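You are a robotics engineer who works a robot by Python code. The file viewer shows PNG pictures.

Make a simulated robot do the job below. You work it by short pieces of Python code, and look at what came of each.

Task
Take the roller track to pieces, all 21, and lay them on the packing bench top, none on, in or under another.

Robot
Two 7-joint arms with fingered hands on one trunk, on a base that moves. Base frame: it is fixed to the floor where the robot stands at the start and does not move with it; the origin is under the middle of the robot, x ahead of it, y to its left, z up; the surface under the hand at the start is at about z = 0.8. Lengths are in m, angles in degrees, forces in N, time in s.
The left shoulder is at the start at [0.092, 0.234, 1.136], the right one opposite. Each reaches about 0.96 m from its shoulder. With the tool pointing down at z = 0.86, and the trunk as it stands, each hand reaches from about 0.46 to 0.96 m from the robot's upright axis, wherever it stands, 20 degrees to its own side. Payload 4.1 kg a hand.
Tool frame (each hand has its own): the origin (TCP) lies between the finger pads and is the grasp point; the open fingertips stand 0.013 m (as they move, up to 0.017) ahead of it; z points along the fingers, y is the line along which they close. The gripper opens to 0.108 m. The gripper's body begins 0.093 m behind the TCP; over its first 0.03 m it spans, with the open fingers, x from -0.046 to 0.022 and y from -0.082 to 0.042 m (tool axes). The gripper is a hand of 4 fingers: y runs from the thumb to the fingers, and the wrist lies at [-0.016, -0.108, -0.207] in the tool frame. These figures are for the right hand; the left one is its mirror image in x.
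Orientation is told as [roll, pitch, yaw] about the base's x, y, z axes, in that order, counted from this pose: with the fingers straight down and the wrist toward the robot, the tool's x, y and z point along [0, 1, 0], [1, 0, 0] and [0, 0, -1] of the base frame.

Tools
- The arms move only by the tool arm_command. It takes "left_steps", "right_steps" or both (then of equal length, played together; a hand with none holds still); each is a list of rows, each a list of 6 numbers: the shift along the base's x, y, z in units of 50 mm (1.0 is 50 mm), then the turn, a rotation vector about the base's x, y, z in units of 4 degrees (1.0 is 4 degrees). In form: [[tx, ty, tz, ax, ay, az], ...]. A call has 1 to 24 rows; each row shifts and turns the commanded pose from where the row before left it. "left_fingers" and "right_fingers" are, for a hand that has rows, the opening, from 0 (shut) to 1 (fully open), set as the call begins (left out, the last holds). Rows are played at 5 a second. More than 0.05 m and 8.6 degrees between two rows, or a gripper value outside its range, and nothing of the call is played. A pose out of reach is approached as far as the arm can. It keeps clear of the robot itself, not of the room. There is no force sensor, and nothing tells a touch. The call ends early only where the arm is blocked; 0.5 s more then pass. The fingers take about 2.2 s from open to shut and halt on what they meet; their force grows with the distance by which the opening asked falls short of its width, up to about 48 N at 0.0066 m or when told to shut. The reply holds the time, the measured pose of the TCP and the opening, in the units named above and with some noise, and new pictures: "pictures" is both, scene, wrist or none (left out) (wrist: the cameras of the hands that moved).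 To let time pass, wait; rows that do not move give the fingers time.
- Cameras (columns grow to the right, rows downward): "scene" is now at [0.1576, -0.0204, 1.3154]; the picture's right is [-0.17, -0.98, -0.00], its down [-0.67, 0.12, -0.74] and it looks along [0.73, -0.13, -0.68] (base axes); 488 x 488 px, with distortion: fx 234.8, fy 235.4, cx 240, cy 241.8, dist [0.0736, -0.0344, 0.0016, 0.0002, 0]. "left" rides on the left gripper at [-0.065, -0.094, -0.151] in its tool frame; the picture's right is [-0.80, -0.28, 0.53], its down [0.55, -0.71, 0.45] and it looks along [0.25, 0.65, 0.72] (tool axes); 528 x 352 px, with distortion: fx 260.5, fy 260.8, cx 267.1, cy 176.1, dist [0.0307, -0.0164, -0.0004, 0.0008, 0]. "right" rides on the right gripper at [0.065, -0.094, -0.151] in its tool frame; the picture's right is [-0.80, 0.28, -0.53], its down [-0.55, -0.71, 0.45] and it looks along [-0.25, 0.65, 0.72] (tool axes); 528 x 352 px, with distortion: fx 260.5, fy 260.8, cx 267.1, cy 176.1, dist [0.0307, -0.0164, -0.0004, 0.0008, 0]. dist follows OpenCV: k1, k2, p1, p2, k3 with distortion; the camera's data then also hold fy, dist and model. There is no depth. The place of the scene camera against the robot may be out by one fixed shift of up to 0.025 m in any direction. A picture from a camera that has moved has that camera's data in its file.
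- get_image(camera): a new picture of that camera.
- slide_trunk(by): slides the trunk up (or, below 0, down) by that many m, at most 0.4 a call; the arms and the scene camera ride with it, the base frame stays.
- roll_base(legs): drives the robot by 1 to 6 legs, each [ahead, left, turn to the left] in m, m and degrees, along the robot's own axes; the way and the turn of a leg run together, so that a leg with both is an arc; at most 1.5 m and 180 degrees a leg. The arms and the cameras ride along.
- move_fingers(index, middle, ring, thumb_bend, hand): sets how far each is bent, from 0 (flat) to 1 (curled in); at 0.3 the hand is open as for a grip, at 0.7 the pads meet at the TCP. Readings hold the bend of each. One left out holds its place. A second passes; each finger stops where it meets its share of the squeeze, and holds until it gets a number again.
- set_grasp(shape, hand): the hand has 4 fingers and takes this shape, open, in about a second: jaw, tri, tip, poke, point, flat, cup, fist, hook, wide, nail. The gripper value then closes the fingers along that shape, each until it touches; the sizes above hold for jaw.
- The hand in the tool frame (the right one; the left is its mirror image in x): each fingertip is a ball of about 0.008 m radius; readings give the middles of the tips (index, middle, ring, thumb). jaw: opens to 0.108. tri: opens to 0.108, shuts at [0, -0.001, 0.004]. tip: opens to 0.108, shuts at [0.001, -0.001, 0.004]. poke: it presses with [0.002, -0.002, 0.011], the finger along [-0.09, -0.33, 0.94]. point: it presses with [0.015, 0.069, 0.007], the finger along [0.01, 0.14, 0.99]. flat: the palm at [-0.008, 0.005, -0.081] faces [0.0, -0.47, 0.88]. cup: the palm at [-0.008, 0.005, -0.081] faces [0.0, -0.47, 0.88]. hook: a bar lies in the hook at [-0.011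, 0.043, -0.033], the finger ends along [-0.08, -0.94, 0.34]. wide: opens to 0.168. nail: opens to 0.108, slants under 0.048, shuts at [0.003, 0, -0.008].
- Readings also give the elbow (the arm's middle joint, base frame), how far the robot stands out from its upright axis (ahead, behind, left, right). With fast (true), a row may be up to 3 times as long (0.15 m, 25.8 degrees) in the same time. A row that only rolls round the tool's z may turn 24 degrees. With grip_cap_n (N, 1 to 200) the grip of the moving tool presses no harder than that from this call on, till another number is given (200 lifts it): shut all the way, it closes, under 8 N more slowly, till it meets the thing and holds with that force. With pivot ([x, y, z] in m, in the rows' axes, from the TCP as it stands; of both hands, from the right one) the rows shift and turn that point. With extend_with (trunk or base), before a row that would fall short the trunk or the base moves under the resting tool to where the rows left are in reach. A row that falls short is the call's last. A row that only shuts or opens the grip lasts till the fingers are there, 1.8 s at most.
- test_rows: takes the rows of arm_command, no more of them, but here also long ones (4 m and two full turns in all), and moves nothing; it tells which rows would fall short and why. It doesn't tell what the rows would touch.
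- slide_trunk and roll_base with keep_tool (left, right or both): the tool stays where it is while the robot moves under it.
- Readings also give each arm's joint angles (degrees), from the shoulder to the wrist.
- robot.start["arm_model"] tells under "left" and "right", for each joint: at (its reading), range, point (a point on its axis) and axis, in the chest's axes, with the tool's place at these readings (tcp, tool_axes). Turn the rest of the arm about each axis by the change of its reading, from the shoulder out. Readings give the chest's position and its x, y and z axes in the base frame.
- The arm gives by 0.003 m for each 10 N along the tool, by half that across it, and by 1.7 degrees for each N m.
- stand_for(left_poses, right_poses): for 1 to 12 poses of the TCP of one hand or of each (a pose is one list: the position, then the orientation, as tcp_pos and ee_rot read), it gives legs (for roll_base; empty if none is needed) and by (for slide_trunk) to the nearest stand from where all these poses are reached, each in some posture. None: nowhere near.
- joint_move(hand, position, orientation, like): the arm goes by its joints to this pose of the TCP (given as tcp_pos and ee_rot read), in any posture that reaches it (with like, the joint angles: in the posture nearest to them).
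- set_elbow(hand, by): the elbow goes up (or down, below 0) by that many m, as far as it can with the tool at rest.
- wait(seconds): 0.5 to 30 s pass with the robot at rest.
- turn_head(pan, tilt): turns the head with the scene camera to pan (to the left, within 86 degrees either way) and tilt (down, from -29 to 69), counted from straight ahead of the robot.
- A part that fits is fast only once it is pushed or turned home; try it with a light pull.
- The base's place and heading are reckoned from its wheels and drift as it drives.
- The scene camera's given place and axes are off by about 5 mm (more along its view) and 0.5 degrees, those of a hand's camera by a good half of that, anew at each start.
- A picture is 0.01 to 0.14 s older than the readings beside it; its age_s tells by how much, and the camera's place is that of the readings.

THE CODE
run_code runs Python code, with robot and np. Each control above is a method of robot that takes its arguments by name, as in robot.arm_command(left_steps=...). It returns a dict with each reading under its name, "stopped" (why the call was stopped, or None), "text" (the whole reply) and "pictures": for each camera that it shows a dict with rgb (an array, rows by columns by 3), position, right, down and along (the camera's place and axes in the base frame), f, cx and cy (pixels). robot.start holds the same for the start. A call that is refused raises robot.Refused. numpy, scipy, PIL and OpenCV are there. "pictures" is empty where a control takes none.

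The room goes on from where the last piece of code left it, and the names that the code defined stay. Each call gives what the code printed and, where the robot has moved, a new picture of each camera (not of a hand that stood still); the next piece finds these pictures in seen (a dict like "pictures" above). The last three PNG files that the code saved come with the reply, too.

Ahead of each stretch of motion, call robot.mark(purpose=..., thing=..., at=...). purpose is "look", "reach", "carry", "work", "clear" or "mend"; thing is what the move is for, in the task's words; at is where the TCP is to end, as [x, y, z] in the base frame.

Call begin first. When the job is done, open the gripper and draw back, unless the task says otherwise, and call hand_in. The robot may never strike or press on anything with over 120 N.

Request:
begin()

```text
The code runs in /workdir/runs/start0.
clock: 0.0
left_tcp_pos: [0.6399, 0.0671, 1.1456]
left_ee_rot: [0.2, 0.1, 0.0]
left_gripper_width: 0.1077
left_shape: jaw
left_bend: [0.3, 0.3, 0.3, 0.3]
left_fingertips: [[-0.0089, 0.0611, 0.0047], [0.0095, 0.0613, 0.004], [0.0278, 0.0623, -0.0003], [0.007, -0.0607, 0.0018]]
left_joint angles: [81.8, 36.7, -38.5, 110.8, 59.1, -115.5, 71.8]
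left_elbow: [0.4569, 0.3468, 1.144]
right_tcp_pos: [0.4942, -0.4614, 1.1465]
right_ee_rot: [0.1, 0.1, 0.0]
right_gripper_width: 0.1076
right_shape: jaw
right_bend: [0.3, 0.3, 0.3, 0.3]
right_fingertips: [[0.0089, 0.0611, 0.0041], [-0.0101, 0.0614, 0.0042], [-0.0284, 0.0612, 0.0005], [-0.0072, -0.0611, 0.0022]]
right_joint angles: [5.7, 104.9, 21.3, 100.5, -80.3, 77.1, -162.5]
right_elbow: [0.1019, -0.6051, 1.2331]
trunk travel left (down, up): [-0.625, 0.315]
robot x, y, heading: [-0.0041, -0.0032, 0.1]
stands out: [0.722, 0.289, 0.42, 0.68]
chest position: [0.0038, -0.0013, 1.118]
chest axes: [[1.0, 0.0, -0.0036], [0.0, 1.0, 0.0017], [0.0036, -0.0017, 1.0]]
head pan, tilt: [-10.0, 42.3]
at 0 s; pictures: scene, right, left
```

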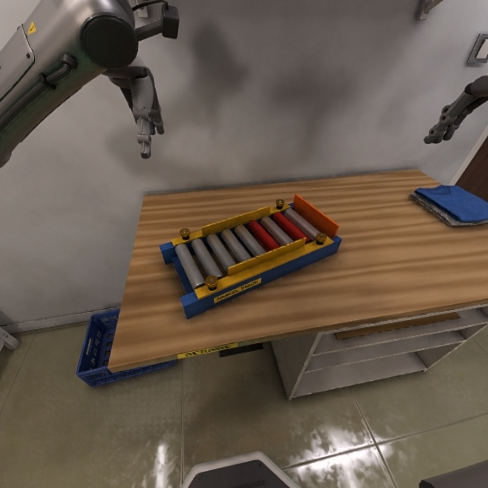

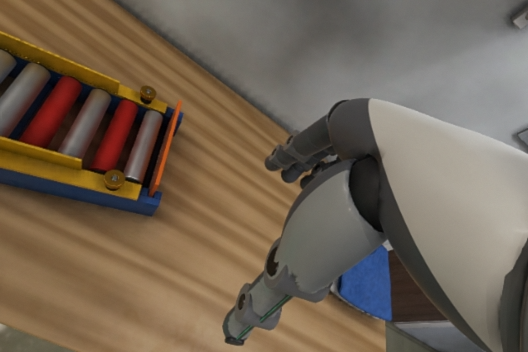

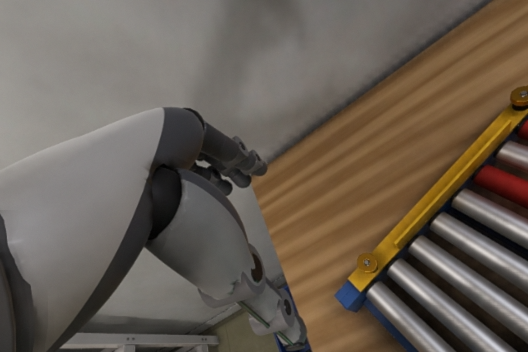

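```python
import cv2, os, json
from PIL import Image
print(os.getcwd())
print(robot.start.keys())
print(robot.start['text'])
for k,v in robot.start['pictures'].items():
    print(k,{a:(b if a!='rgb' else b.shape) for a,b in v.items()})
print(robot.start['arm_model'])
def crop(p,box,s,name):
    im=p['rgb'] if isinstance(p,dict) else p
    x0,y0,x1,y1=box
    c=cv2.resize(im[y0:y1,x0:x1],None,fx=s,fy=s,interpolation=cv2.INTER_CUBIC)
    Image.fromarray(c).save(name)
P=robot.start['pictures']
crop(P['scene'],(145,180,355,330),6,'a.png')
crop(P['right'],(0,20,220,240),5,'b.png')
crop(P['left'],(320,70,528,352),4,'c.png')
```

```text
/workdir/runs/start0
dict_keys(['stopped', 'text', 'clock', 'left_tcp_pos', 'left_ee_rot', 'left_gripper_width', 'left_shape', 'left_bend', 'left_fingertips', 'left_joint angles', 'left_elbow', 'right_tcp_pos', 'right_ee_rot', 'right_gripper_width', 'right_shape', 'right_bend', 'right_fingertips', 'right_joint angles', 'right_elbow', 'trunk travel left (down, up)', 'robot x, y, heading', 'stands out', 'chest position', 'chest axes', 'head pan, tilt', 'pictures', 'arm_model'])
clock: 0.0
left_tcp_pos: [0.6399, 0.0671, 1.1456]
left_ee_rot: [0.2, 0.1, 0.0]
left_gripper_width: 0.1077
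left_shape: jaw
left_bend: [0.3, 0.3, 0.3, 0.3]
left_fingertips: [[-0.0089, 0.0611, 0.0047], [0.0095, 0.0613, 0.004], [0.0278, 0.0623, -0.0003], [0.007, -0.0607, 0.0018]]
left_joint angles: [81.8, 36.7, -38.5, 110.8, 59.1, -115.5, 71.8]
left_elbow: [0.4569, 0.3468, 1.144]
right_tcp_pos: [0.4942, -0.4614, 1.1465]
right_ee_rot: [0.1, 0.1, 0.0]
right_gripper_width: 0.1076
right_shape: jaw
right_bend: [0.3, 0.3, 0.3, 0.3]
right_fingertips: [[0.0089, 0.0611, 0.0041], [-0.0101, 0.0614, 0.0042], [-0.0284, 0.0612, 0.0005], [-0.0072, -0.0611, 0.0022]]
right_joint angles: [5.7, 104.9, 21.3, 100.5, -80.3, 77.1, -162.5]
right_elbow: [0.1019, -0.6051, 1.2331]
trunk travel left (down, up): [-0.625, 0.315]
robot x, y, heading: [-0.0041, -0.0032, 0.1]
stands out: [0.722, 0.289, 0.42, 0.68]
chest position: [0.0038, -0.0013, 1.118]
chest axes: [[1.0, 0.0, -0.0036], [0.0, 1.0, 0.0017], [0.0036, -0.0017, 1.0]]
head pan, tilt: [-10.0, 42.3]
scene {'position': array([ 0.1576, -0.0204,  1.3154]), 'right': array([-0.1741, -0.9847, -0.001 ]), 'down': array([-0.6659,  0.1185, -0.7365]), 'along': array([ 0.7254, -0.1276, -0.6764]), 'f': 234.8, 'cx': 240.0, 'cy': 241.8, 'fy': 235.4, 'dist': array([ 0.0736, -0.0344,  0.0016,  0.0002,  0.    ]), 'model': 'radial', 'age_s': 0.018, 'rgb': (488, 488, 3)}
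right {'position': array([ 0.4   , -0.3972,  1.297 ]), 'right': array([ 0.2843, -0.7976,  0.5321]), 'down': array([-0.7057, -0.5497, -0.447 ]), 'along': array([ 0.649 , -0.2485, -0.7191]), 'f': 260.5, 'cx': 267.1, 'cy': 176.1, 'fy': 260.8, 'dist': array([ 0.0307, -0.0164, -0.0004,  0.0008,  0.    ]), 'model': 'radial', 'age_s': 0.038, 'rgb': (352, 528, 3)}
left {'position': array([0.5477, 0.0024, 1.2968]), 'right': array([-0.284 , -0.7974, -0.5325]), 'down': array([-0.7065,  0.5494, -0.446 ]), 'along': array([ 0.6482,  0.2496, -0.7194]), 'f': 260.5, 'cx': 267.1, 'cy': 176.1, 'fy': 260.8, 'dist': array([ 0.0307, -0.0164, -0.0004,  0.0008,  0.    ]), 'model': 'radial', 'age_s': 0.014, 'rgb': (352, 528, 3)}
{'left': {'at': [81.85, 36.67, -38.49, 110.79, 59.06, -115.51, 71.79], 'range': [[-66.0, 170.0], [-23.0, 147.0], [-147.0, 147.0], [2.0, 144.0], [-164.0, 164.0], [-115.0, 115.0], [-172.0, 172.0]], 'point': [[0.066, 0.1675, 0.0003], [0.0875, 0.2356, 0.0181], [0.1947, 0.2767, 0.015], [0.4548, 0.3481, 0.025], [0.4819, 0.2595, 0.0847], [0.5227, 0.0877, 0.2379], [0.5561, 0.0877, 0.1942]], 'axis': [[0.001, -0.9558, -0.2939], [0.1384, -0.291, 0.9467], [-0.9333, -0.3581, 0.0264], [0.1732, -0.5134, -0.8405], [0.0372, 0.8562, -0.5153], [-0.7551, -0.3137, -0.5757], [-0.6067, 0.0017, 0.7949]], 'slides': [False, False, False, False, False, False, False], 'tcp': [0.6322, 0.0711, 0.0317], 'tool_axes': [[0.0, 1.0, -0.0021], [1.0, 0.0, 0.0062], [0.0062, -0.0021, -1.0]]}, 'right': {'at': [5.73, 104.93, 21.29, 100.46, -80.26, 77.14, -162.46], 'range': [[-66.0, 170.0], [-23.0, 147.0], [-147.0, 147.0], [2.0, 144.0], [-164.0, 164.0], [-115.0, 115.0], [-172.0, 172.0]], 'point': [[0.066, -0.1638, 0.0008], [0.0682, -0.2374, 0.001], [0.0685, -0.3483, 0.0308], [0.0974, -0.6033, 0.1143], [0.1949, -0.6015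, 0.1657], [0.3755, -0.4732, 0.2404], [0.4089, -0.4733, 0.1967]], 'axis': [[-0.0011, -0.9549, 0.2971], [-0.9947, -0.0297, -0.0989], [0.003, -0.9657, 0.2595], [-0.4573, 0.2294, 0.8592], [0.874, 0.2946, 0.3865], [-0.2394, 0.9531, -0.185], [0.6068, -0.0018, -0.7949]], 'slides': [False, False, False, False, False, False, False], 'tcp': [0.485, -0.4575, 0.0341], 'tool_axes': [[0.0001, 1.0, -0.0022], [1.0, -0.0001, 0.0062], [0.0062, -0.0022, -1.0]]}}
at 0 s; pictures: a.png, b.png, c.png
```

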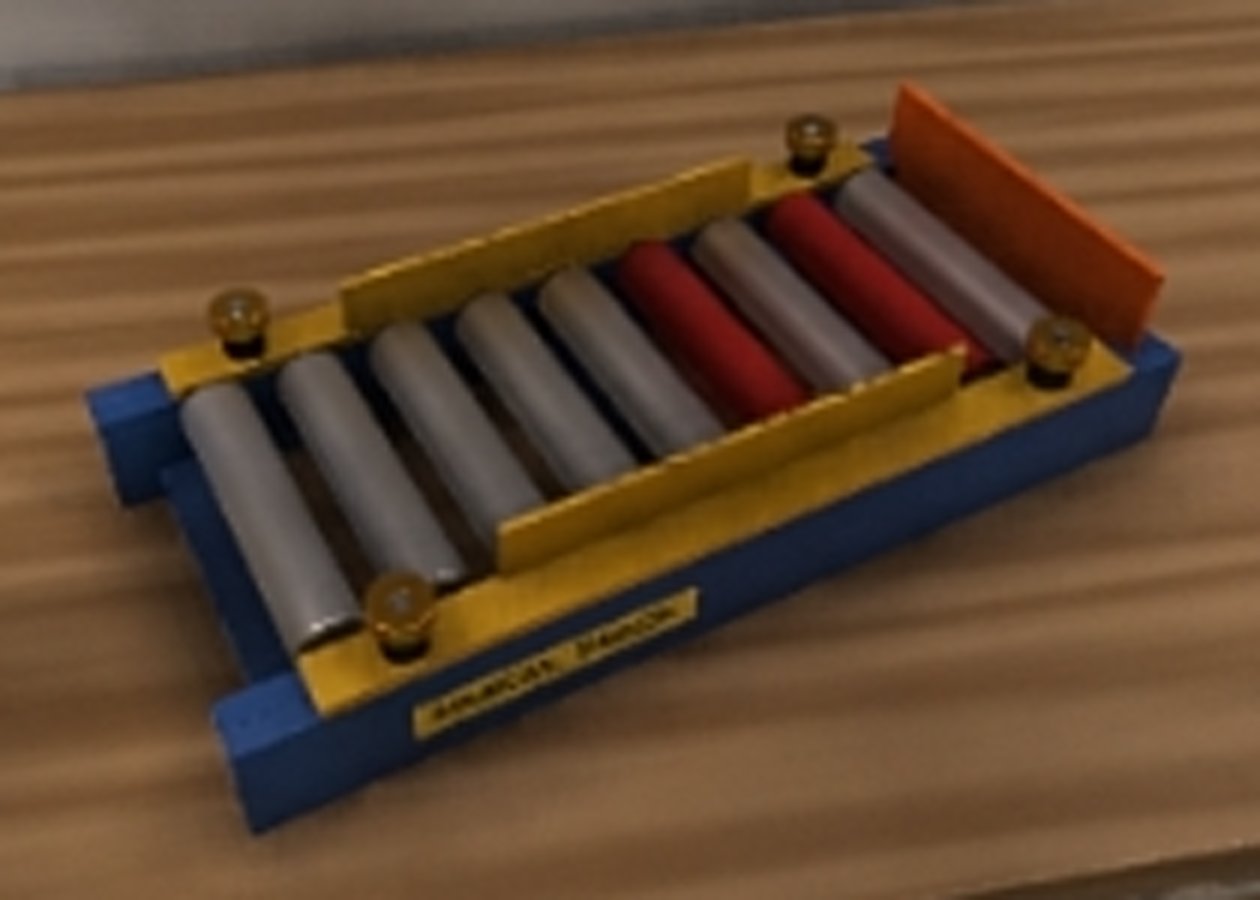

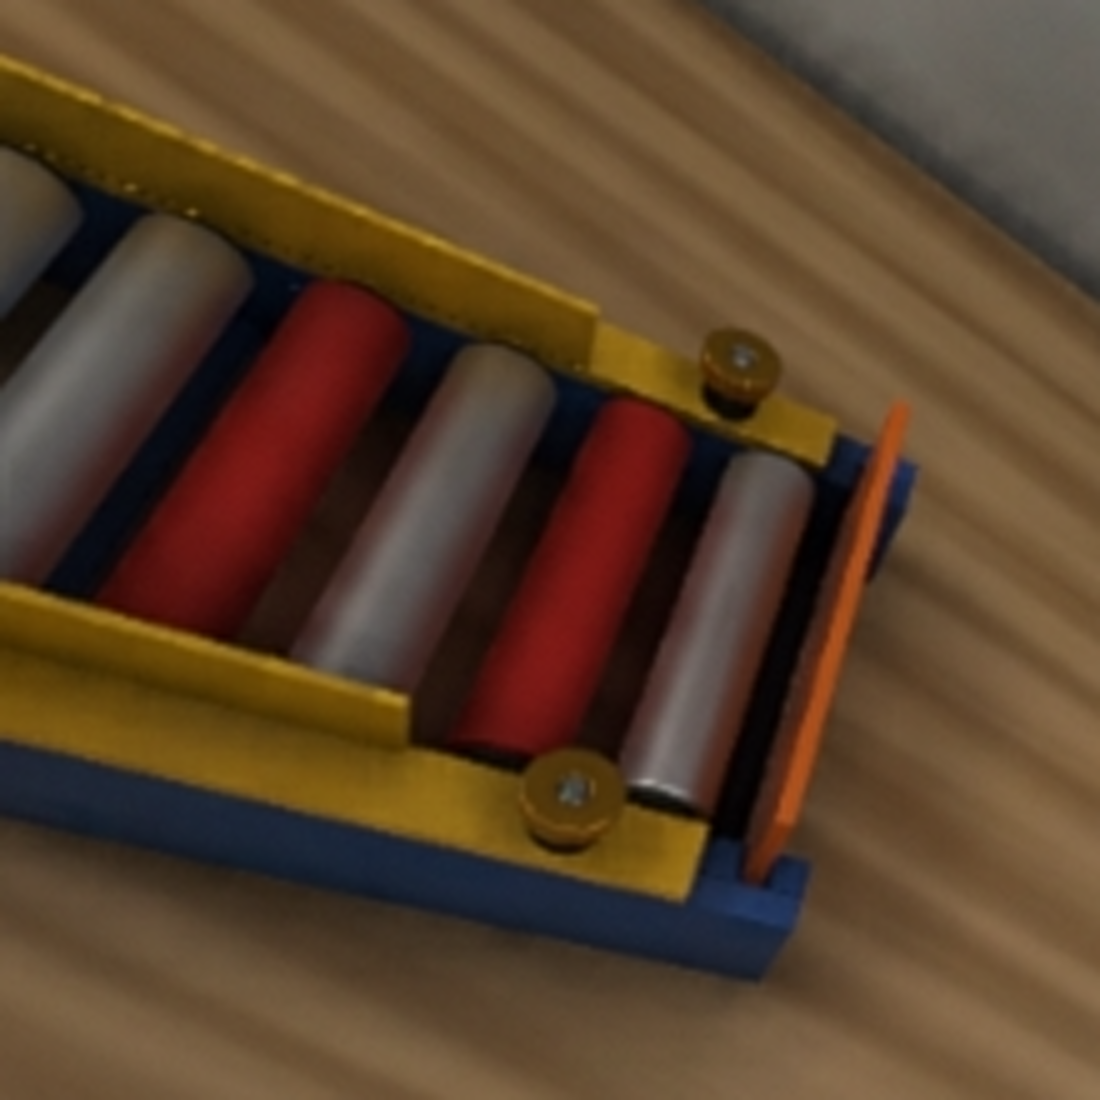

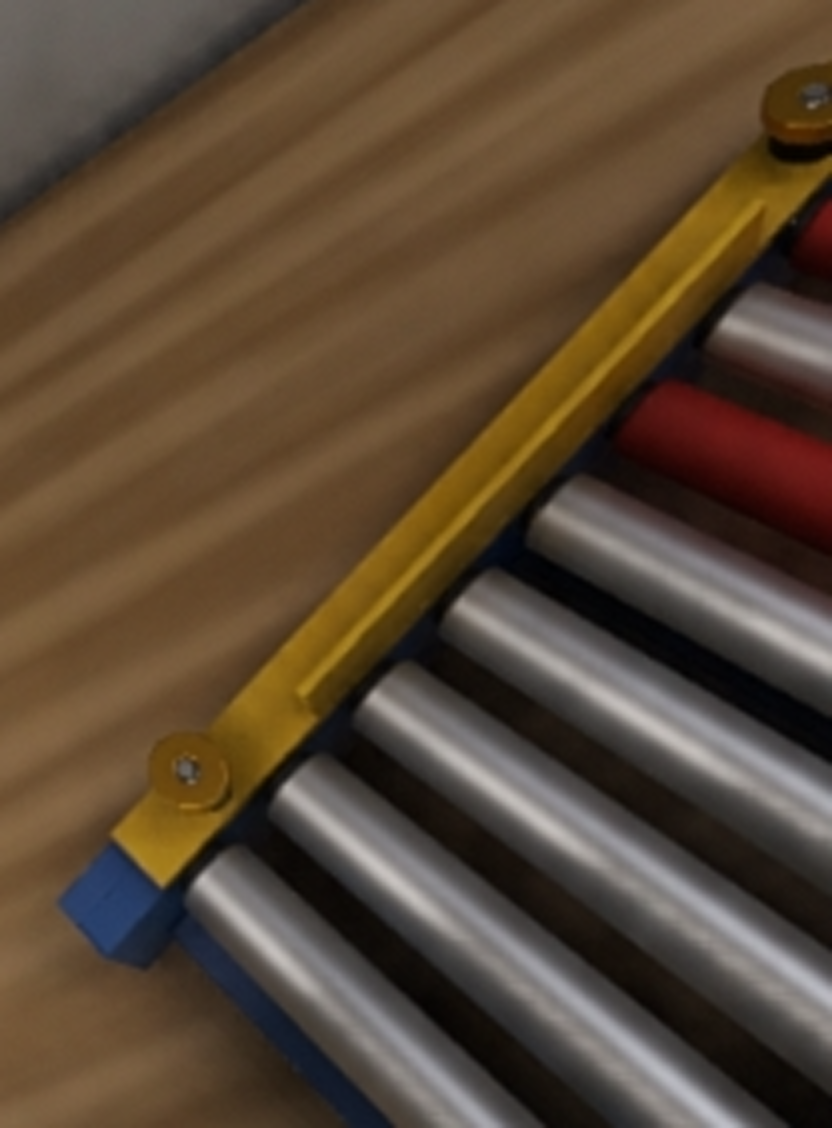

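```python
def Kd(p):
    return np.array([[p['f'],0,p['cx']],[0,p.get('fy',p['f']),p['cy']],[0,0,1.]]), np.array(p.get('dist',np.zeros(5)),float)
def Rc(p):
    R=np.array([p['right'],p['down'],p['along']],float)
    U,S,Vt=np.linalg.svd(R); return U@Vt
def ray(p,uv):
    K,d=Kd(p)
    n=cv2.undistortPoints(np.array(uv,float).reshape(-1,1,2),K,d).reshape(-1,2)
    v=np.c_[n,np.ones(len(n))]@Rc(p)
    v/=np.linalg.norm(v,axis=1)[:,None]
    return v if len(v)>1 else v[0]
def proj(p,X):
    K,d=Kd(p)
    X=np.array(X,float).reshape(-1,3)
    Xc=(X-np.array(p['position']))@Rc(p).T
    uv,_=cv2.projectPoints(Xc,np.zeros(3),np.zeros(3),K,d)
    uv=uv.reshape(-1,2)
    return uv if len(uv)>1 else uv[0]
def onz(p,uv,z):
    v=ray(p,uv); o=np.array(p['position'])
    if v.ndim==1: return o+v*(z-o[2])/v[2]
    return o+v*((z-o[2])/v[:,2])[:,None]
def tri(obs):
    A=np.zeros((3,3));b=np.zeros(3)
    for p,uv in obs:
        v=ray(p,uv);M=np.eye(3)-np.outer(v,v);A+=M;b+=M@np.array(p['position'])
    X=np.linalg.solve(A,b)
    return X,[np.round(proj(p,X)-np.array(uv),1).tolist() for p,uv in obs]
def avg(cam,n=8):
    ps=[robot.get_image(camera=cam)['pictures'][cam] for i in range(n)]
    q=dict(ps[-1]); q['rgb']=np.clip(np.mean([p['rgb'].astype(float) for p in ps],0),0,255).astype(np.uint8)
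    for k in ('position','right','down','along'): q[k]=np.mean([p[k] for p in ps],0)
    return q
def uncrop(pt,box,s):
    return ((pt[0]+0.5)/s-0.5+box[0],(pt[1]+0.5)/s-0.5+box[1])
S0=avg('scene');L0=avg('left');R0=avg('right')
print(S0['position'],L0['position'],R0['position'])
sb=(145,180,355,330);rb=(0,20,220,240);lb=(320,70,528,352)
s=lambda *a:(S0,uncrop(a,sb,6)); r=lambda *a:(R0,uncrop(a,rb,5)); l=lambda *a:(L0,uncrop(a,lb,4))
print('knob FL',tri([s(239,309),l(186,769)]))
print('knob FR',tri([s(812,128),l(815,95),r(742,357)]))
print('knob FR lr',tri([l(815,95),r(742,357)]))
print('knob NR',tri([s(1059,340),r(573,790)]))
print('stop far top',tri([s(905,86),r(902,404)]))
print('stop near top',tri([s(1163,276),r(785,825)]))
print('rail NR top',tri([s(1182,355),r(798,925)]))
print('rail NR bot',tri([s(1150,434),r(765,978)]))
print('rail FL top',tri([s(86,394),l(60,904)]))
print('rail FL bot',tri([s(123,505),l(146,968)]))
Image.fromarray(cv2.resize(S0['rgb'],None,fx=3,fy=3,interpolation=cv2.INTER_CUBIC)).save('a.png')
crop(R0,(80,70,200,220),8,'b.png')
crop(L0,(325,230,425,340),10,'c.png')
```

```text
[ 0.1576 -0.0204  1.3154] [0.5477 0.0024 1.2968] [ 0.4    -0.3972  1.297 ]
knob FL (array([0.66021177, 0.04554103, 0.91022638]), [[-1.3, 0.1], [2.2, -1.1]])
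knob FR (array([ 0.76526102, -0.25409776,  0.89982997]), [[-0.8, 1.2], [2.4, -3.3], [-0.3, -0.7]])
knob FR lr (array([ 0.7673803 , -0.2531882 ,  0.89438652]), [[-0.3, -1.0], [-0.6, 0.5]])
knob NR (array([ 0.5850869 , -0.31474084,  0.90057798]), [[0.3, 0.3], [0.1, -0.7]])
stop far top (array([ 0.77684225, -0.30977018,  0.91619166]), [[0.1, 0.1], [0.0, -0.2]])
stop near top (array([ 0.60316906, -0.368355  ,  0.91452394]), [[0.3, 0.4], [0.1, -0.8]])
rail NR top (array([ 0.59752743, -0.38787961,  0.86969418]), [[0.2, 0.2], [0.0, -0.4]])
rail NR bot (array([ 0.59843587, -0.3881309 ,  0.81657073]), [[0.2, 0.2], [0.0, -0.4]])
rail FL top (array([0.64674379, 0.11518249, 0.88283501]), [[-0.9, -0.0], [1.4, -0.6]])
rail FL bot (array([0.6252444 , 0.10852497, 0.83182316]), [[-0.8, 0.0], [1.2, -0.6]])
at 0 s; pictures: a.png, b.png, c.png
```

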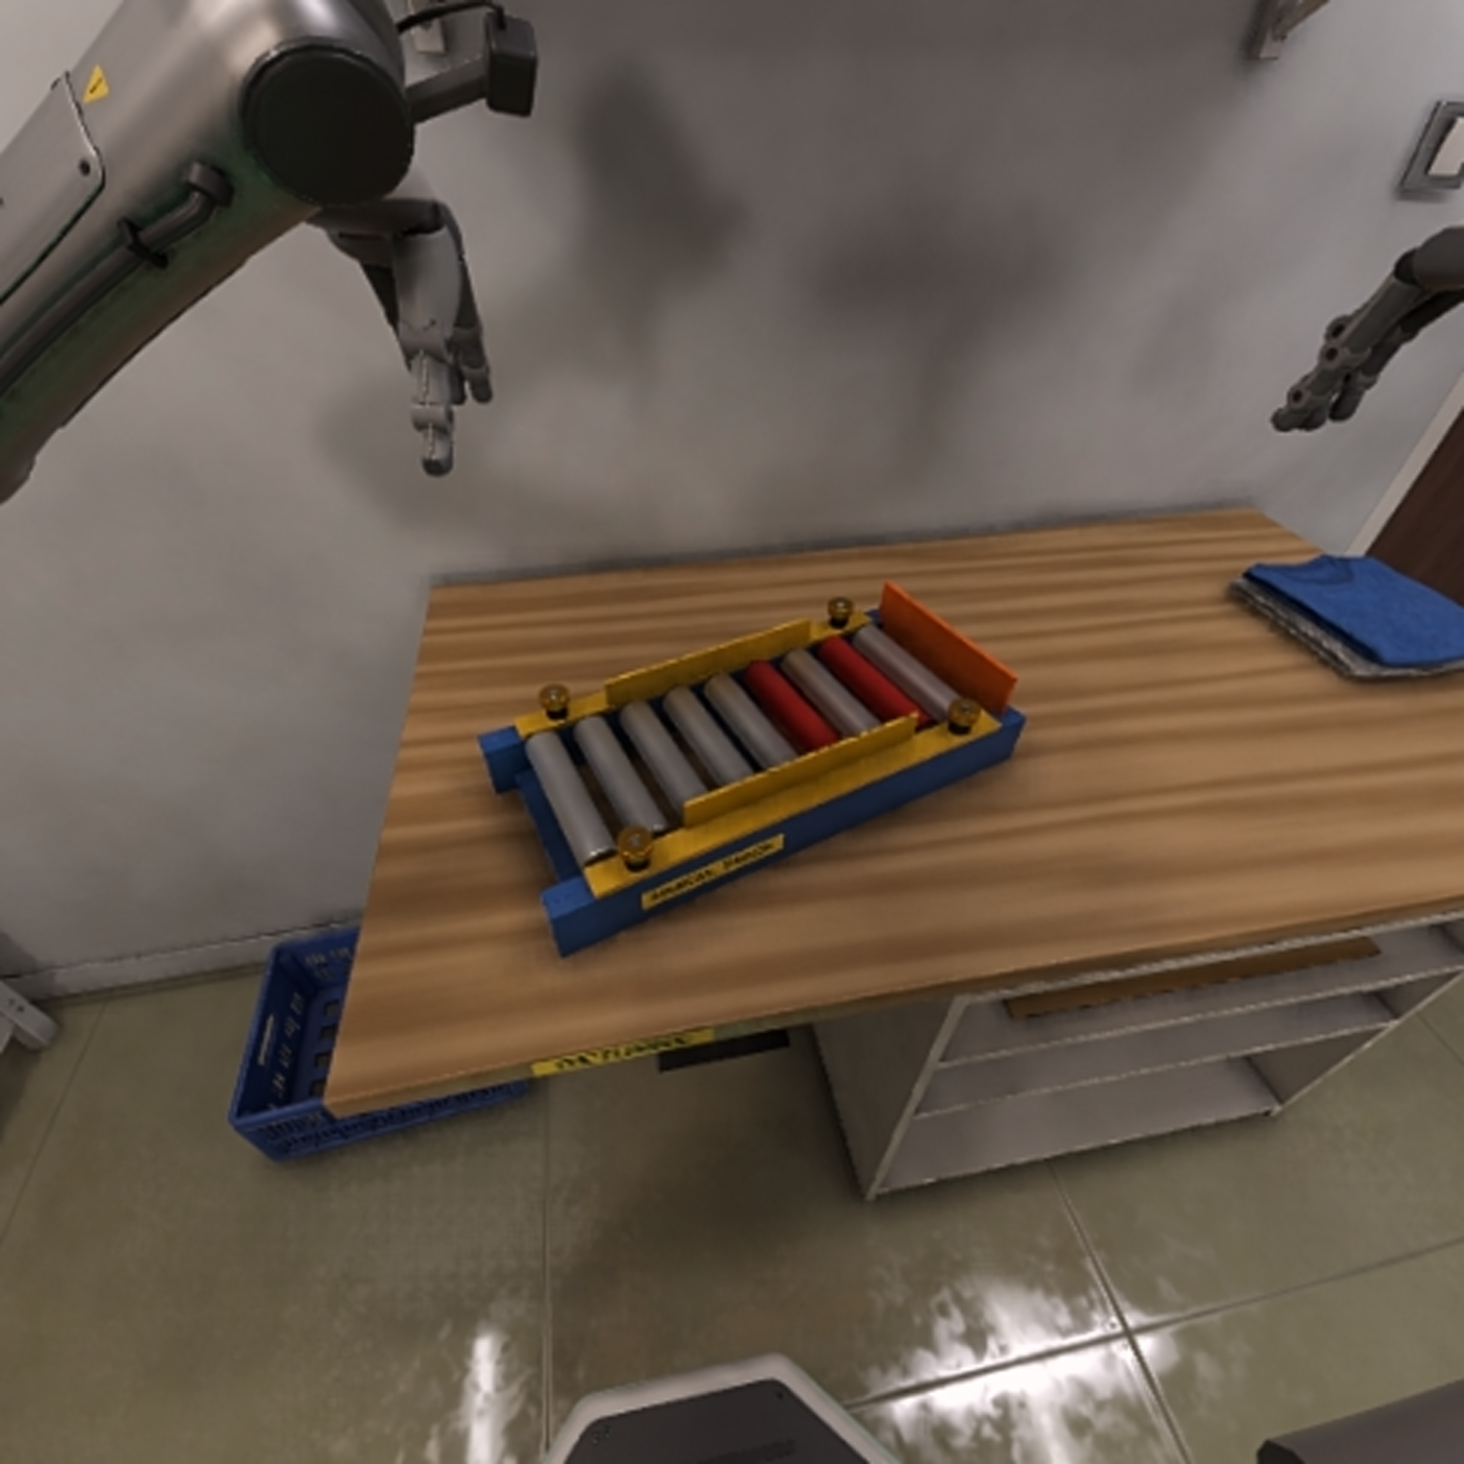

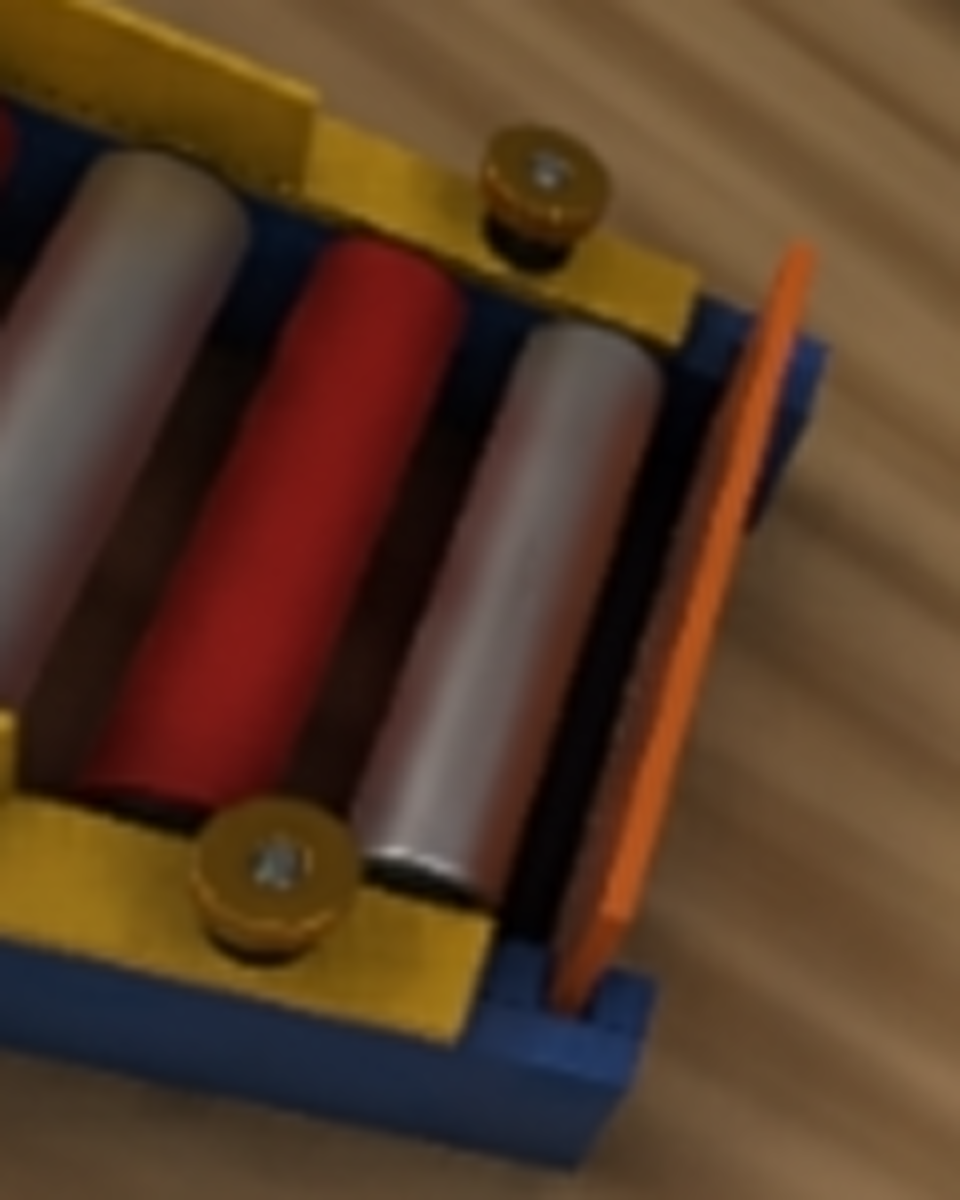

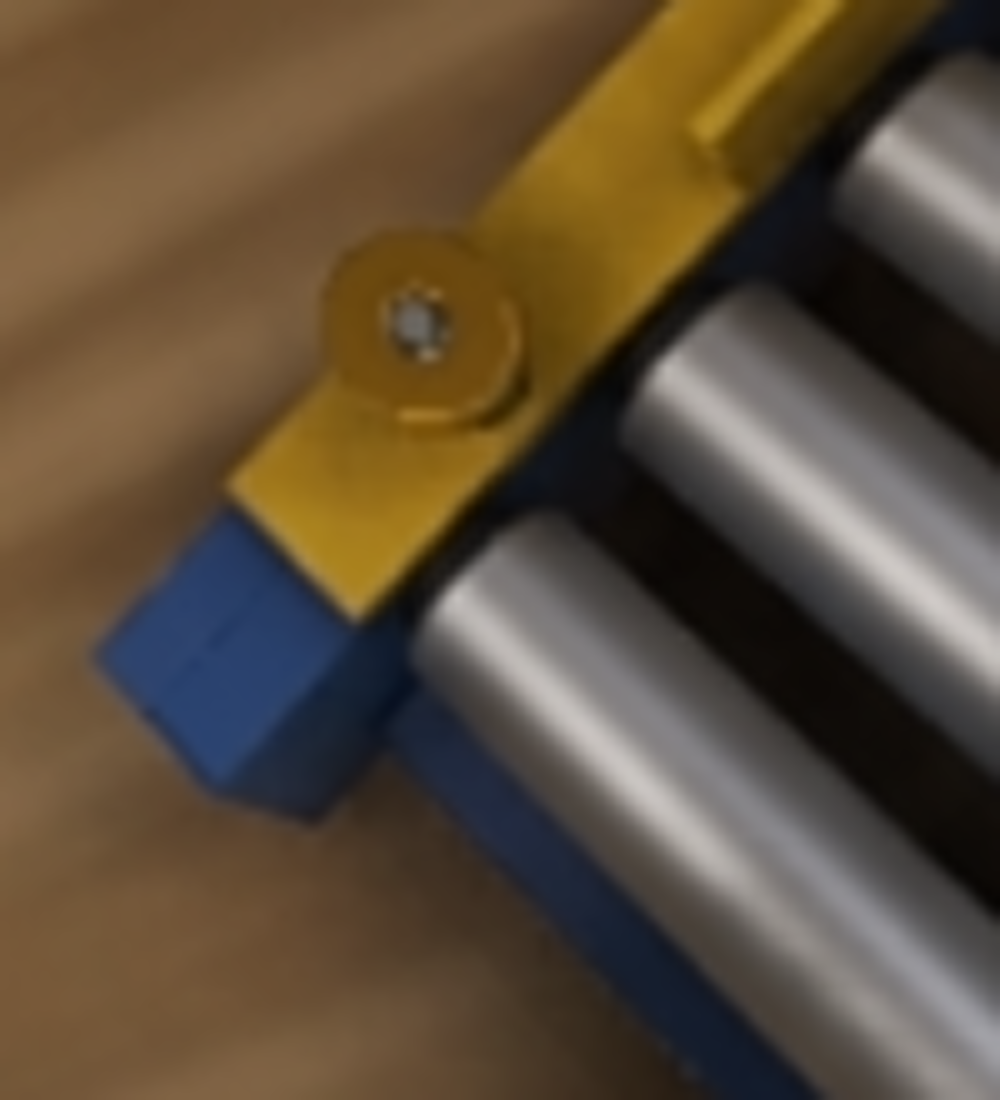

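```python
from scipy.spatial.transform import Rotation as Rot
from scipy.optimize import least_squares
R_REF=np.array([[0,1,0],[1,0,0],[0,0,-1]],float).T
def Rof(rpy): return Rot.from_euler('xyz',rpy,degrees=True).as_matrix()@R_REF
def rpy_of(R): return Rot.from_matrix(R@R_REF.T).as_euler('xyz',degrees=True)
st=robot.start
def tips(st,h):
    return np.array(st[h+'_tcp_pos'])+np.array(st[h+'_fingertips'])@Rof(st[h+'_ee_rot']).T
def overlay(p,box,s,name,pts=(),lines=(),col=(0,255,0),gamma=1.0):
    x0,y0,x1,y1=box
    c=cv2.resize(p['rgb'][y0:y1,x0:x1],None,fx=s,fy=s,interpolation=cv2.INTER_CUBIC)
    if gamma!=1: c=(255*(c/255.)**gamma).astype(np.uint8)
    c=np.ascontiguousarray(c)
    f=lambda X:tuple(int(round(t)) for t in ((proj(p,X)-np.array([x0,y0])+0.5)*s-0.5))
    for X in pts: cv2.circle(c,f(X),3,col,1)
    for A,B in lines:
        A=np.array(A);B=np.array(B)
        Q=[A+(B-A)*t for t in np.linspace(0,1,9)]
        Q=[q for q in Q if (q-p['position'])@p['along']>0.03]
        for a,b in zip(Q[:-1],Q[1:]): cv2.line(c,f(a),f(b),col,1)
    if name: Image.fromarray(c).save(name)
    return c
a=overlay(S0,(110,90,190,170),10,None,tips(st,'left'))
b=overlay(S0,(408,80,488,160),10,None,tips(st,'right'))
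Image.fromarray(np.hstack([a,b])).save('a.png')
overlay(S0,(150,225,270,325),10,'b.png',gamma=0.6)
overlay(S0,(250,185,350,270),12,'c.png',gamma=0.6)
for uv in [(431,587),(1254,509),(325,1102),(1464,895),(1229,590),(1355,680),(1464,672),(1340,555)]:
    print(uv,onz(S0,uncrop(uv,(0,0),3),0.815).round(3))
```

```text
(431, 587) [1.028 0.214 0.815]
(1254, 509) [ 1.031 -0.99   0.815]
(325, 1102) [0.384 0.203 0.815]
(1464, 895) [ 0.393 -0.671  0.815]
(1229, 590) [ 0.835 -0.801  0.815]
(1355, 680) [ 0.648 -0.807  0.815]
(1464, 672) [ 0.64  -0.934  0.815]
(1340, 555) [ 0.887 -1.004  0.815]
at 0 s; pictures: a.png, b.png, c.png
```

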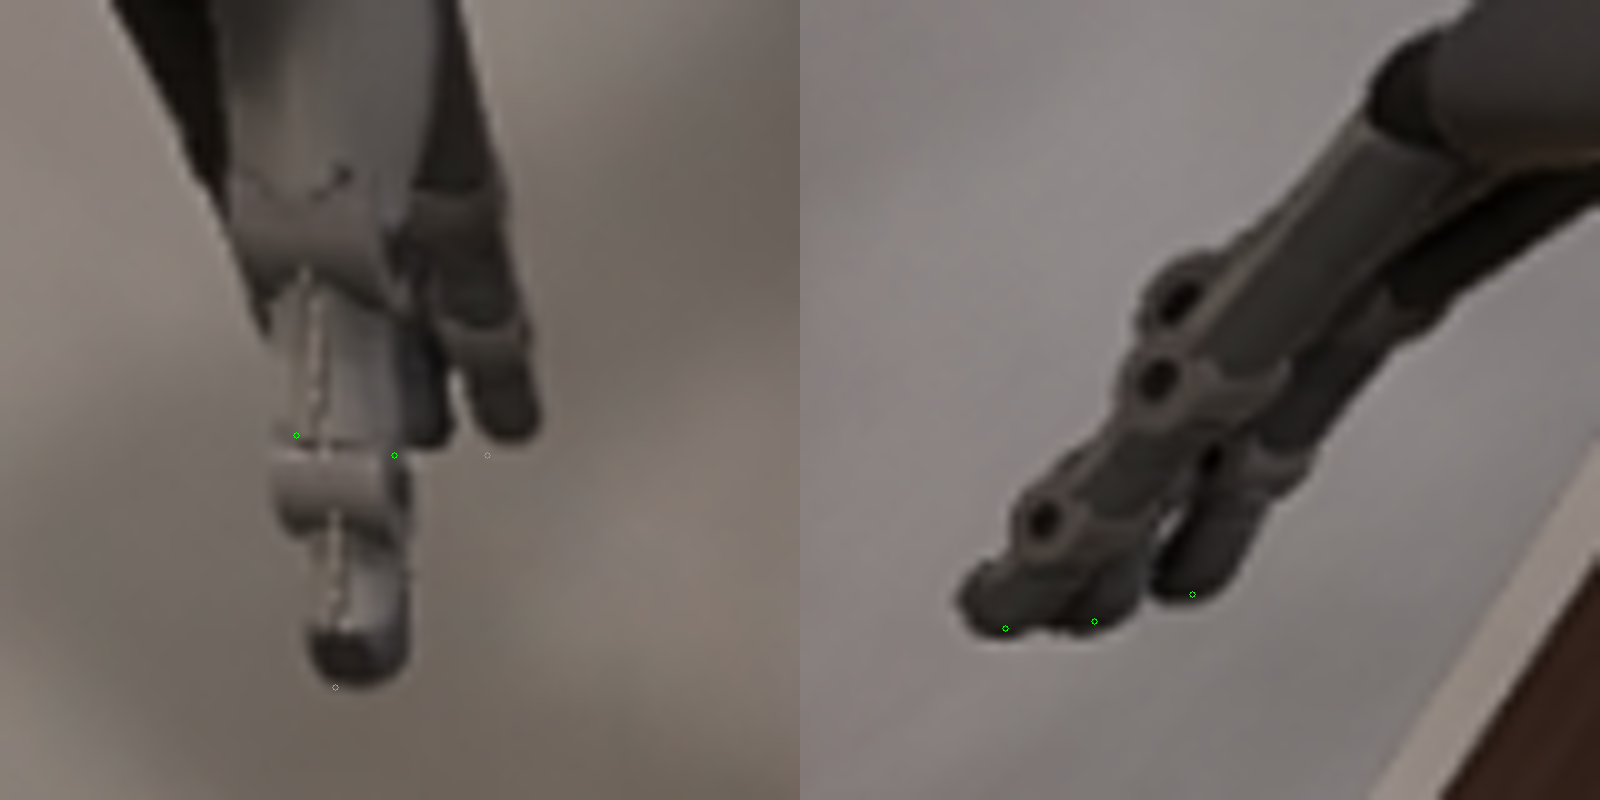

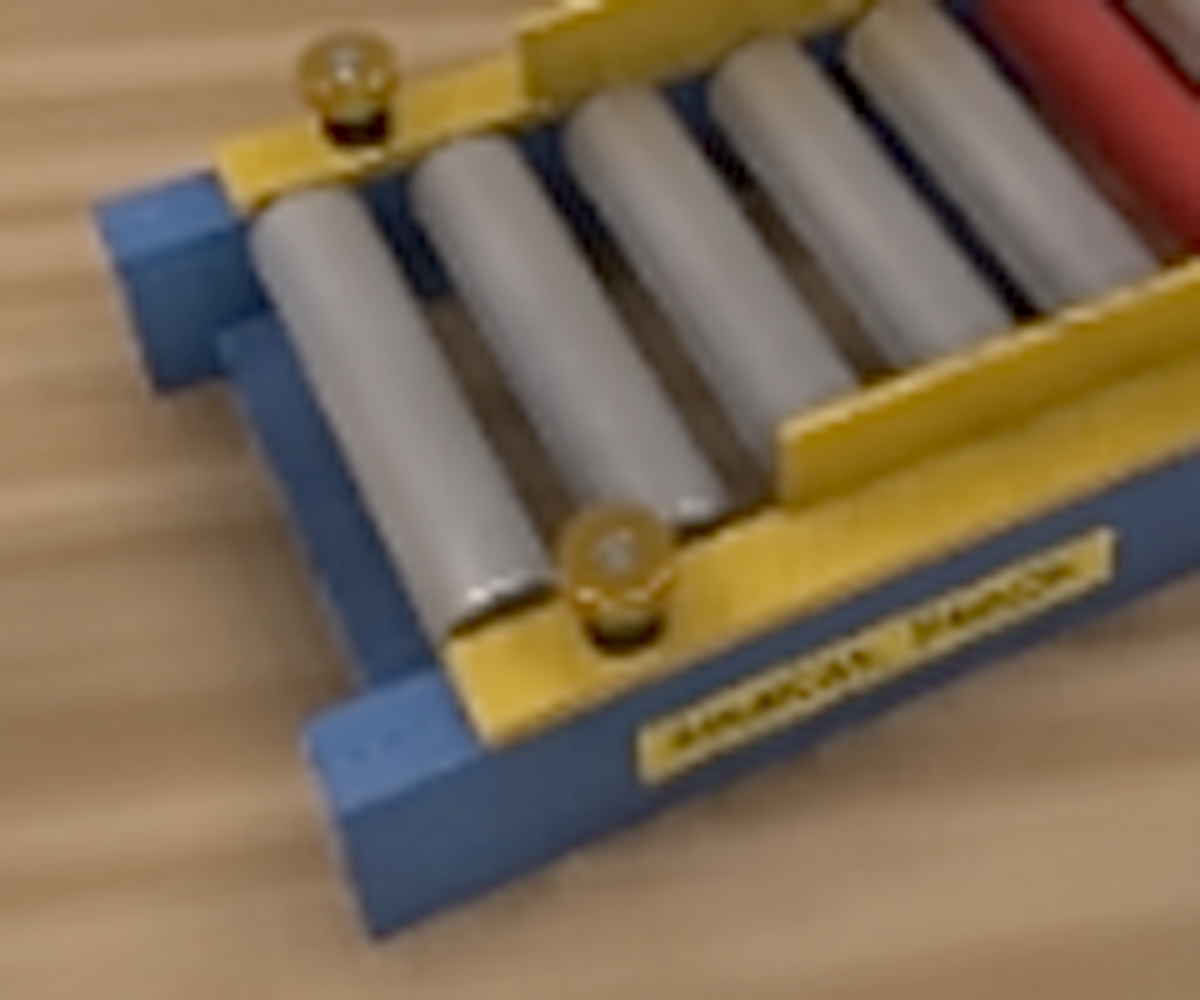

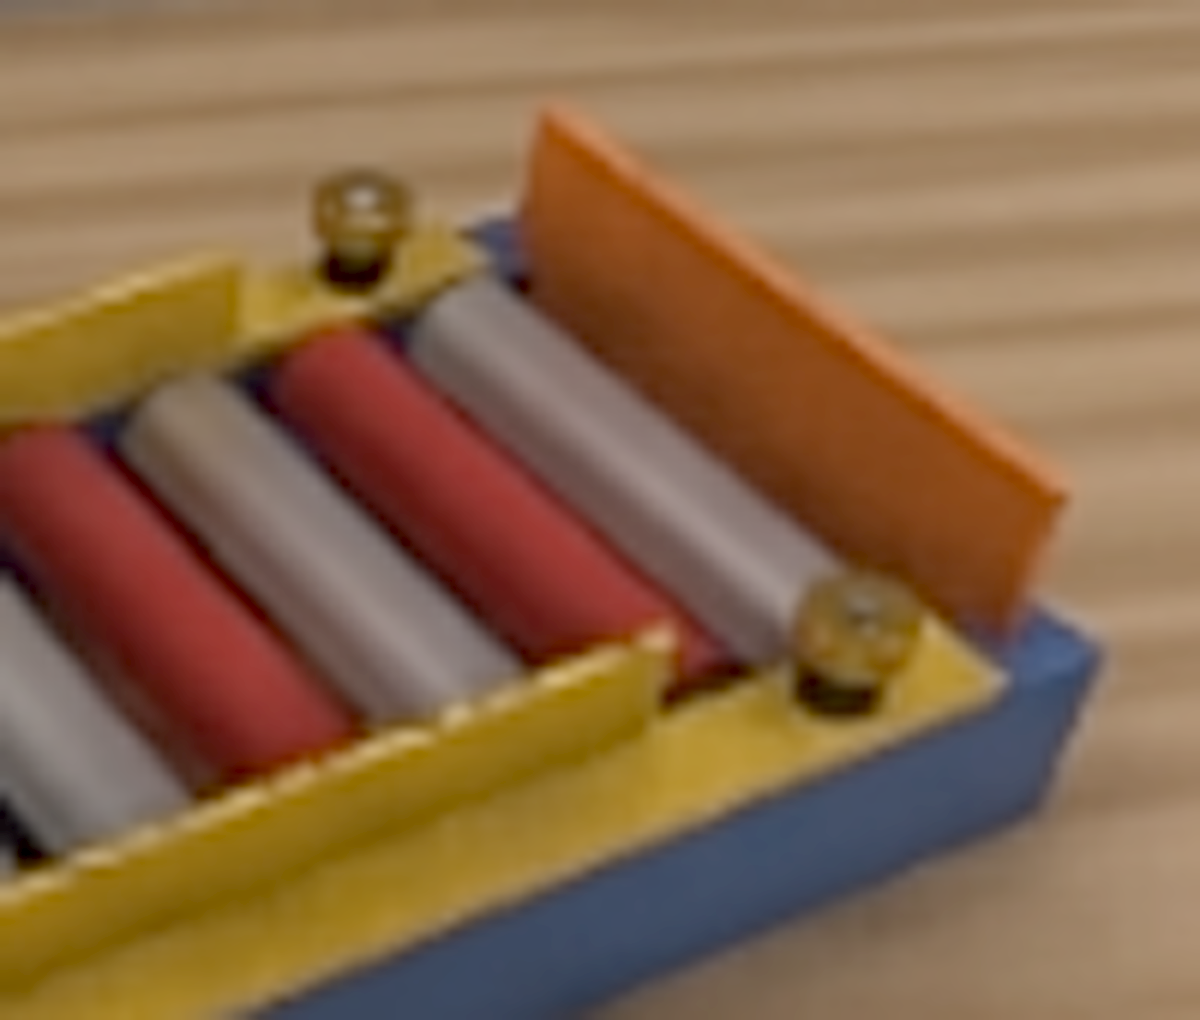

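```python
def adj(p,c):
    "c: shift(3) base, rot(3) camera axes"
    q=dict(p); R=Rot.from_rotvec(c[3:]).as_matrix()@Rc(p)
    q['right'],q['down'],q['along']=R
    return q,R
def cal(p,cam,C=None):
    C=C or CAL
    c=np.array(C[cam]); q,R=adj(p,c)
    q['position']=np.array(p['position'])+(c[:3] if cam=='scene' else c[:3]@Rc(p))
    return q
M0=dict(cx=.62,cy=-.13,yaw=-71.5,zt=.815,L=.25,Wo=.115,Wi=.087,H=.052,Ls=.22,ts=.004,Lf=.14,hf=.085,vf=.09,uk=.19,vk=.1,hk=.085,us=.24,ws=.095,hs=.1)
def T(u,v,h,m=None):
    m=m or M
    a=np.radians(m['yaw']); U=np.array([np.cos(a),np.sin(a),0]); V=np.array([-np.sin(a),np.cos(a),0])
    return np.array([m['cx'],m['cy'],m['zt']])+u*U+v*V+np.array([0,0,h])
IM={'S0':(S0,'scene'),'L0':(L0,'left'),'R0':(R0,'right')}
OBS=[]
def add(im,box,s,lst,w=1):
    for e,pt in lst: OBS.append((im,uncrop(pt,box,s),e,w))
add('S0',(150,225),10,[('-L,Wo,H',(93,207)),('-L,Wi,H',(125,260)),('-L,Wi,0',(158,392)),('-L,-Wi,H',(303,727)),('-L,-Wo,H',(345,812)),('-L,-Wo,0',(376,938)),
 ('-Ls,Wo,H+ts',(213,150)),('-Ls,-Wo,H+ts',(487,738)),('-Ls,-Wi,H+ts',(445,643)),('-uk,vk,hk',(347,67)),('-uk,-vk,hk',(618,550)),('-Lf,-vf,hf',(780,424))])
add('S0',(250,185),12,[('L,-Wo,H',(1103,652)),('L,-Wo,0',(1040,805)),('Ls,-Wo,H+ts',(1005,680)),('uk,-vk,hk',(865,603)),('uk,vk,hk',(363,200)),('us,ws,hs',(550,104)),('us,-ws,hs',(1064,495)),('Lf,-vf,hf',(668,626))])
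add('R0',(80,70),8,[('uk,vk,hk',(548,170)),('uk,-vk,hk',(280,862)),('L,-Wo,H',(628,1088)),('L,-Wi,H',(657,987)),('L,-Wo,0',(577,1167)),('Ls,-Wo,H+ts',(455,1041)),('Ls,-Wi,H+ts',(498,918)),('Ls,Wo,H+ts',(700,270)),('L,Wo,H',(829,347)),('us,ws,hs',(805,243)),('us,-ws,hs',(617,915)),('Lf,vf,hf',(320,95))])
add('L0',(325,230),10,[('-uk,vk,hk',(415,322)),('-L,Wo,H',(93,655)),('-L,Wi,H',(218,797)),('-L,Wi,0',(315,824)),('-Ls,Wo,H+ts',(228,488)),('-Ls,Wi,H+ts',(357,618)),('-Lf,vf,hf',(703,135))])
add('L0',(320,70),4,[('uk,vk,hk',(815,95)),('Lf,vf,hf',(757,205))])
tl=tips(st,'left');tr=tips(st,'right')
add('S0',(110,90),10,[(tl[3],(358,648)),(tl[0],(511,415))])
add('S0',(408,80),10,[(tr[2],(392,568)),(tr[1],(303,598)),(tr[0],(193,597))],0.5)
def fit(verbose=True):
    global M,CAL
    keys=list(M0)
    def unpack(x):
        m=dict(zip(keys,x[:len(keys)])); c=x[len(keys):].reshape(3,6)
        return m,{'scene':c[0],'left':c[1],'right':c[2]}
    def res(x,show=False):
        m,C=unpack(x); r=[]
        cams={k:cal(p,c,C) for k,(p,c) in IM.items()}
        for im,uv,e,w in OBS:
            X=T(*eval(e,{},m),m) if isinstance(e,str) else e
            d=(proj(cams[im],X)-uv); r+=list(d*w/0.5)
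            if show and np.abs(d).max()>0.8: print(im,e,d.round(1))
        r+=list(C['scene'][:3]/0.015)+list(C['scene'][3:]/np.radians(.5))
        for h in('left','right'): r+=list(C[h][:3]/0.003)+list(C[h][3:]/np.radians(.3))
        r+=[(x[i]-M0[k])/(1. if k!='yaw' else 100) for i,k in enumerate(keys)]
        return np.array(r)
    sol=least_squares(res,np.r_[[M0[k] for k in keys],np.zeros(18)],x_scale='jac',loss='soft_l1',f_scale=2)
    M,CAL=unpack(sol.x)
    if verbose:
        res(sol.x,True)
        sd=np.sqrt(np.diag(np.linalg.pinv(sol.jac.T@sol.jac)))
        print({k:(round(float(v),4),round(float(s),4)) for (k,v),s in zip(M.items(),sd)})
        for k,c in CAL.items(): print(k,c[:3].round(4),np.degrees(c[3:]).round(2))
fit()
for a in(-1,1):
  for b in(-1,1): print(a,b,T(a*M['uk'],b*M['vk'],M['hk']).round(4),T(a*M['L'],b*M['Wo'],0).round(3))
Sc=cal(S0,'scene')
for uv in [(431,587),(1254,509),(325,1102),(1464,895),(1229,590),(1355,680),(1464,672),(1340,555)]:
    print(uv,onz(Sc,uncrop(uv,(0,0),3),M['zt']).round(3))
```

```text
R0 L,-Wi,H [ 0.1 -0.9]
R0 Ls,-Wo,H+ts [ 0.4 -0.8]
S0 [ 0.55559255 -0.47149265  1.14217522] [-0.8 -0.3]
S0 [ 0.55529278 -0.45249286  1.14230891] [1.3 0.5]
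{'cx': (0.6254, 0.003), 'cy': (-0.1333, 0.001), 'yaw': (-71.6302, 0.1887), 'zt': (0.8115, 0.0037), 'L': (0.2325, 0.0017), 'Wo': (0.1086, 0.0009), 'Wi': (0.0825, 0.0008), 'H': (0.0503, 0.0013), 'Ls': (0.1983, 0.0014), 'ts': (0.0069, 0.0009), 'Lf': (0.1131, 0.0009), 'hf': (0.0878, 0.0016), 'vf': (0.0843, 0.0008), 'uk': (0.1599, 0.0012), 'vk': (0.0955, 0.0008), 'hk': (0.0841, 0.0015), 'us': (0.2165, 0.0016), 'ws': (0.0942, 0.001), 'hs': (0.0959, 0.0016)}
scene [-0.0092  0.0006 -0.0025] [0.06 0.27 0.37]
left [ 0.0005 -0.0015 -0.001 ] [-0.23 -0.08 -0.03]
right [-0.0005  0.0005  0.0003] [0.17 0.04 0.04]
-1 -1 [ 0.4844 -0.0116  0.8956] [0.449 0.053 0.812]
-1 1 [0.6656 0.0486 0.8956] [0.655 0.122 0.812]
1 -1 [ 0.5852 -0.3151  0.8956] [ 0.596 -0.388  0.812]
1 1 [ 0.7664 -0.255   0.8956] [ 0.802 -0.32   0.812]
(431, 587) [1.016 0.221 0.812]
(1254, 509) [ 1.031 -0.985  0.812]
(325, 1102) [0.373 0.204 0.812]
(1464, 895) [ 0.389 -0.671  0.812]
(1229, 590) [ 0.833 -0.798  0.812]
(1355, 680) [ 0.646 -0.806  0.812]
(1464, 672) [ 0.639 -0.934  0.812]
(1340, 555) [ 0.887 -1.001  0.812]
at 0 s; pictures: none, as the robot has not moved
```

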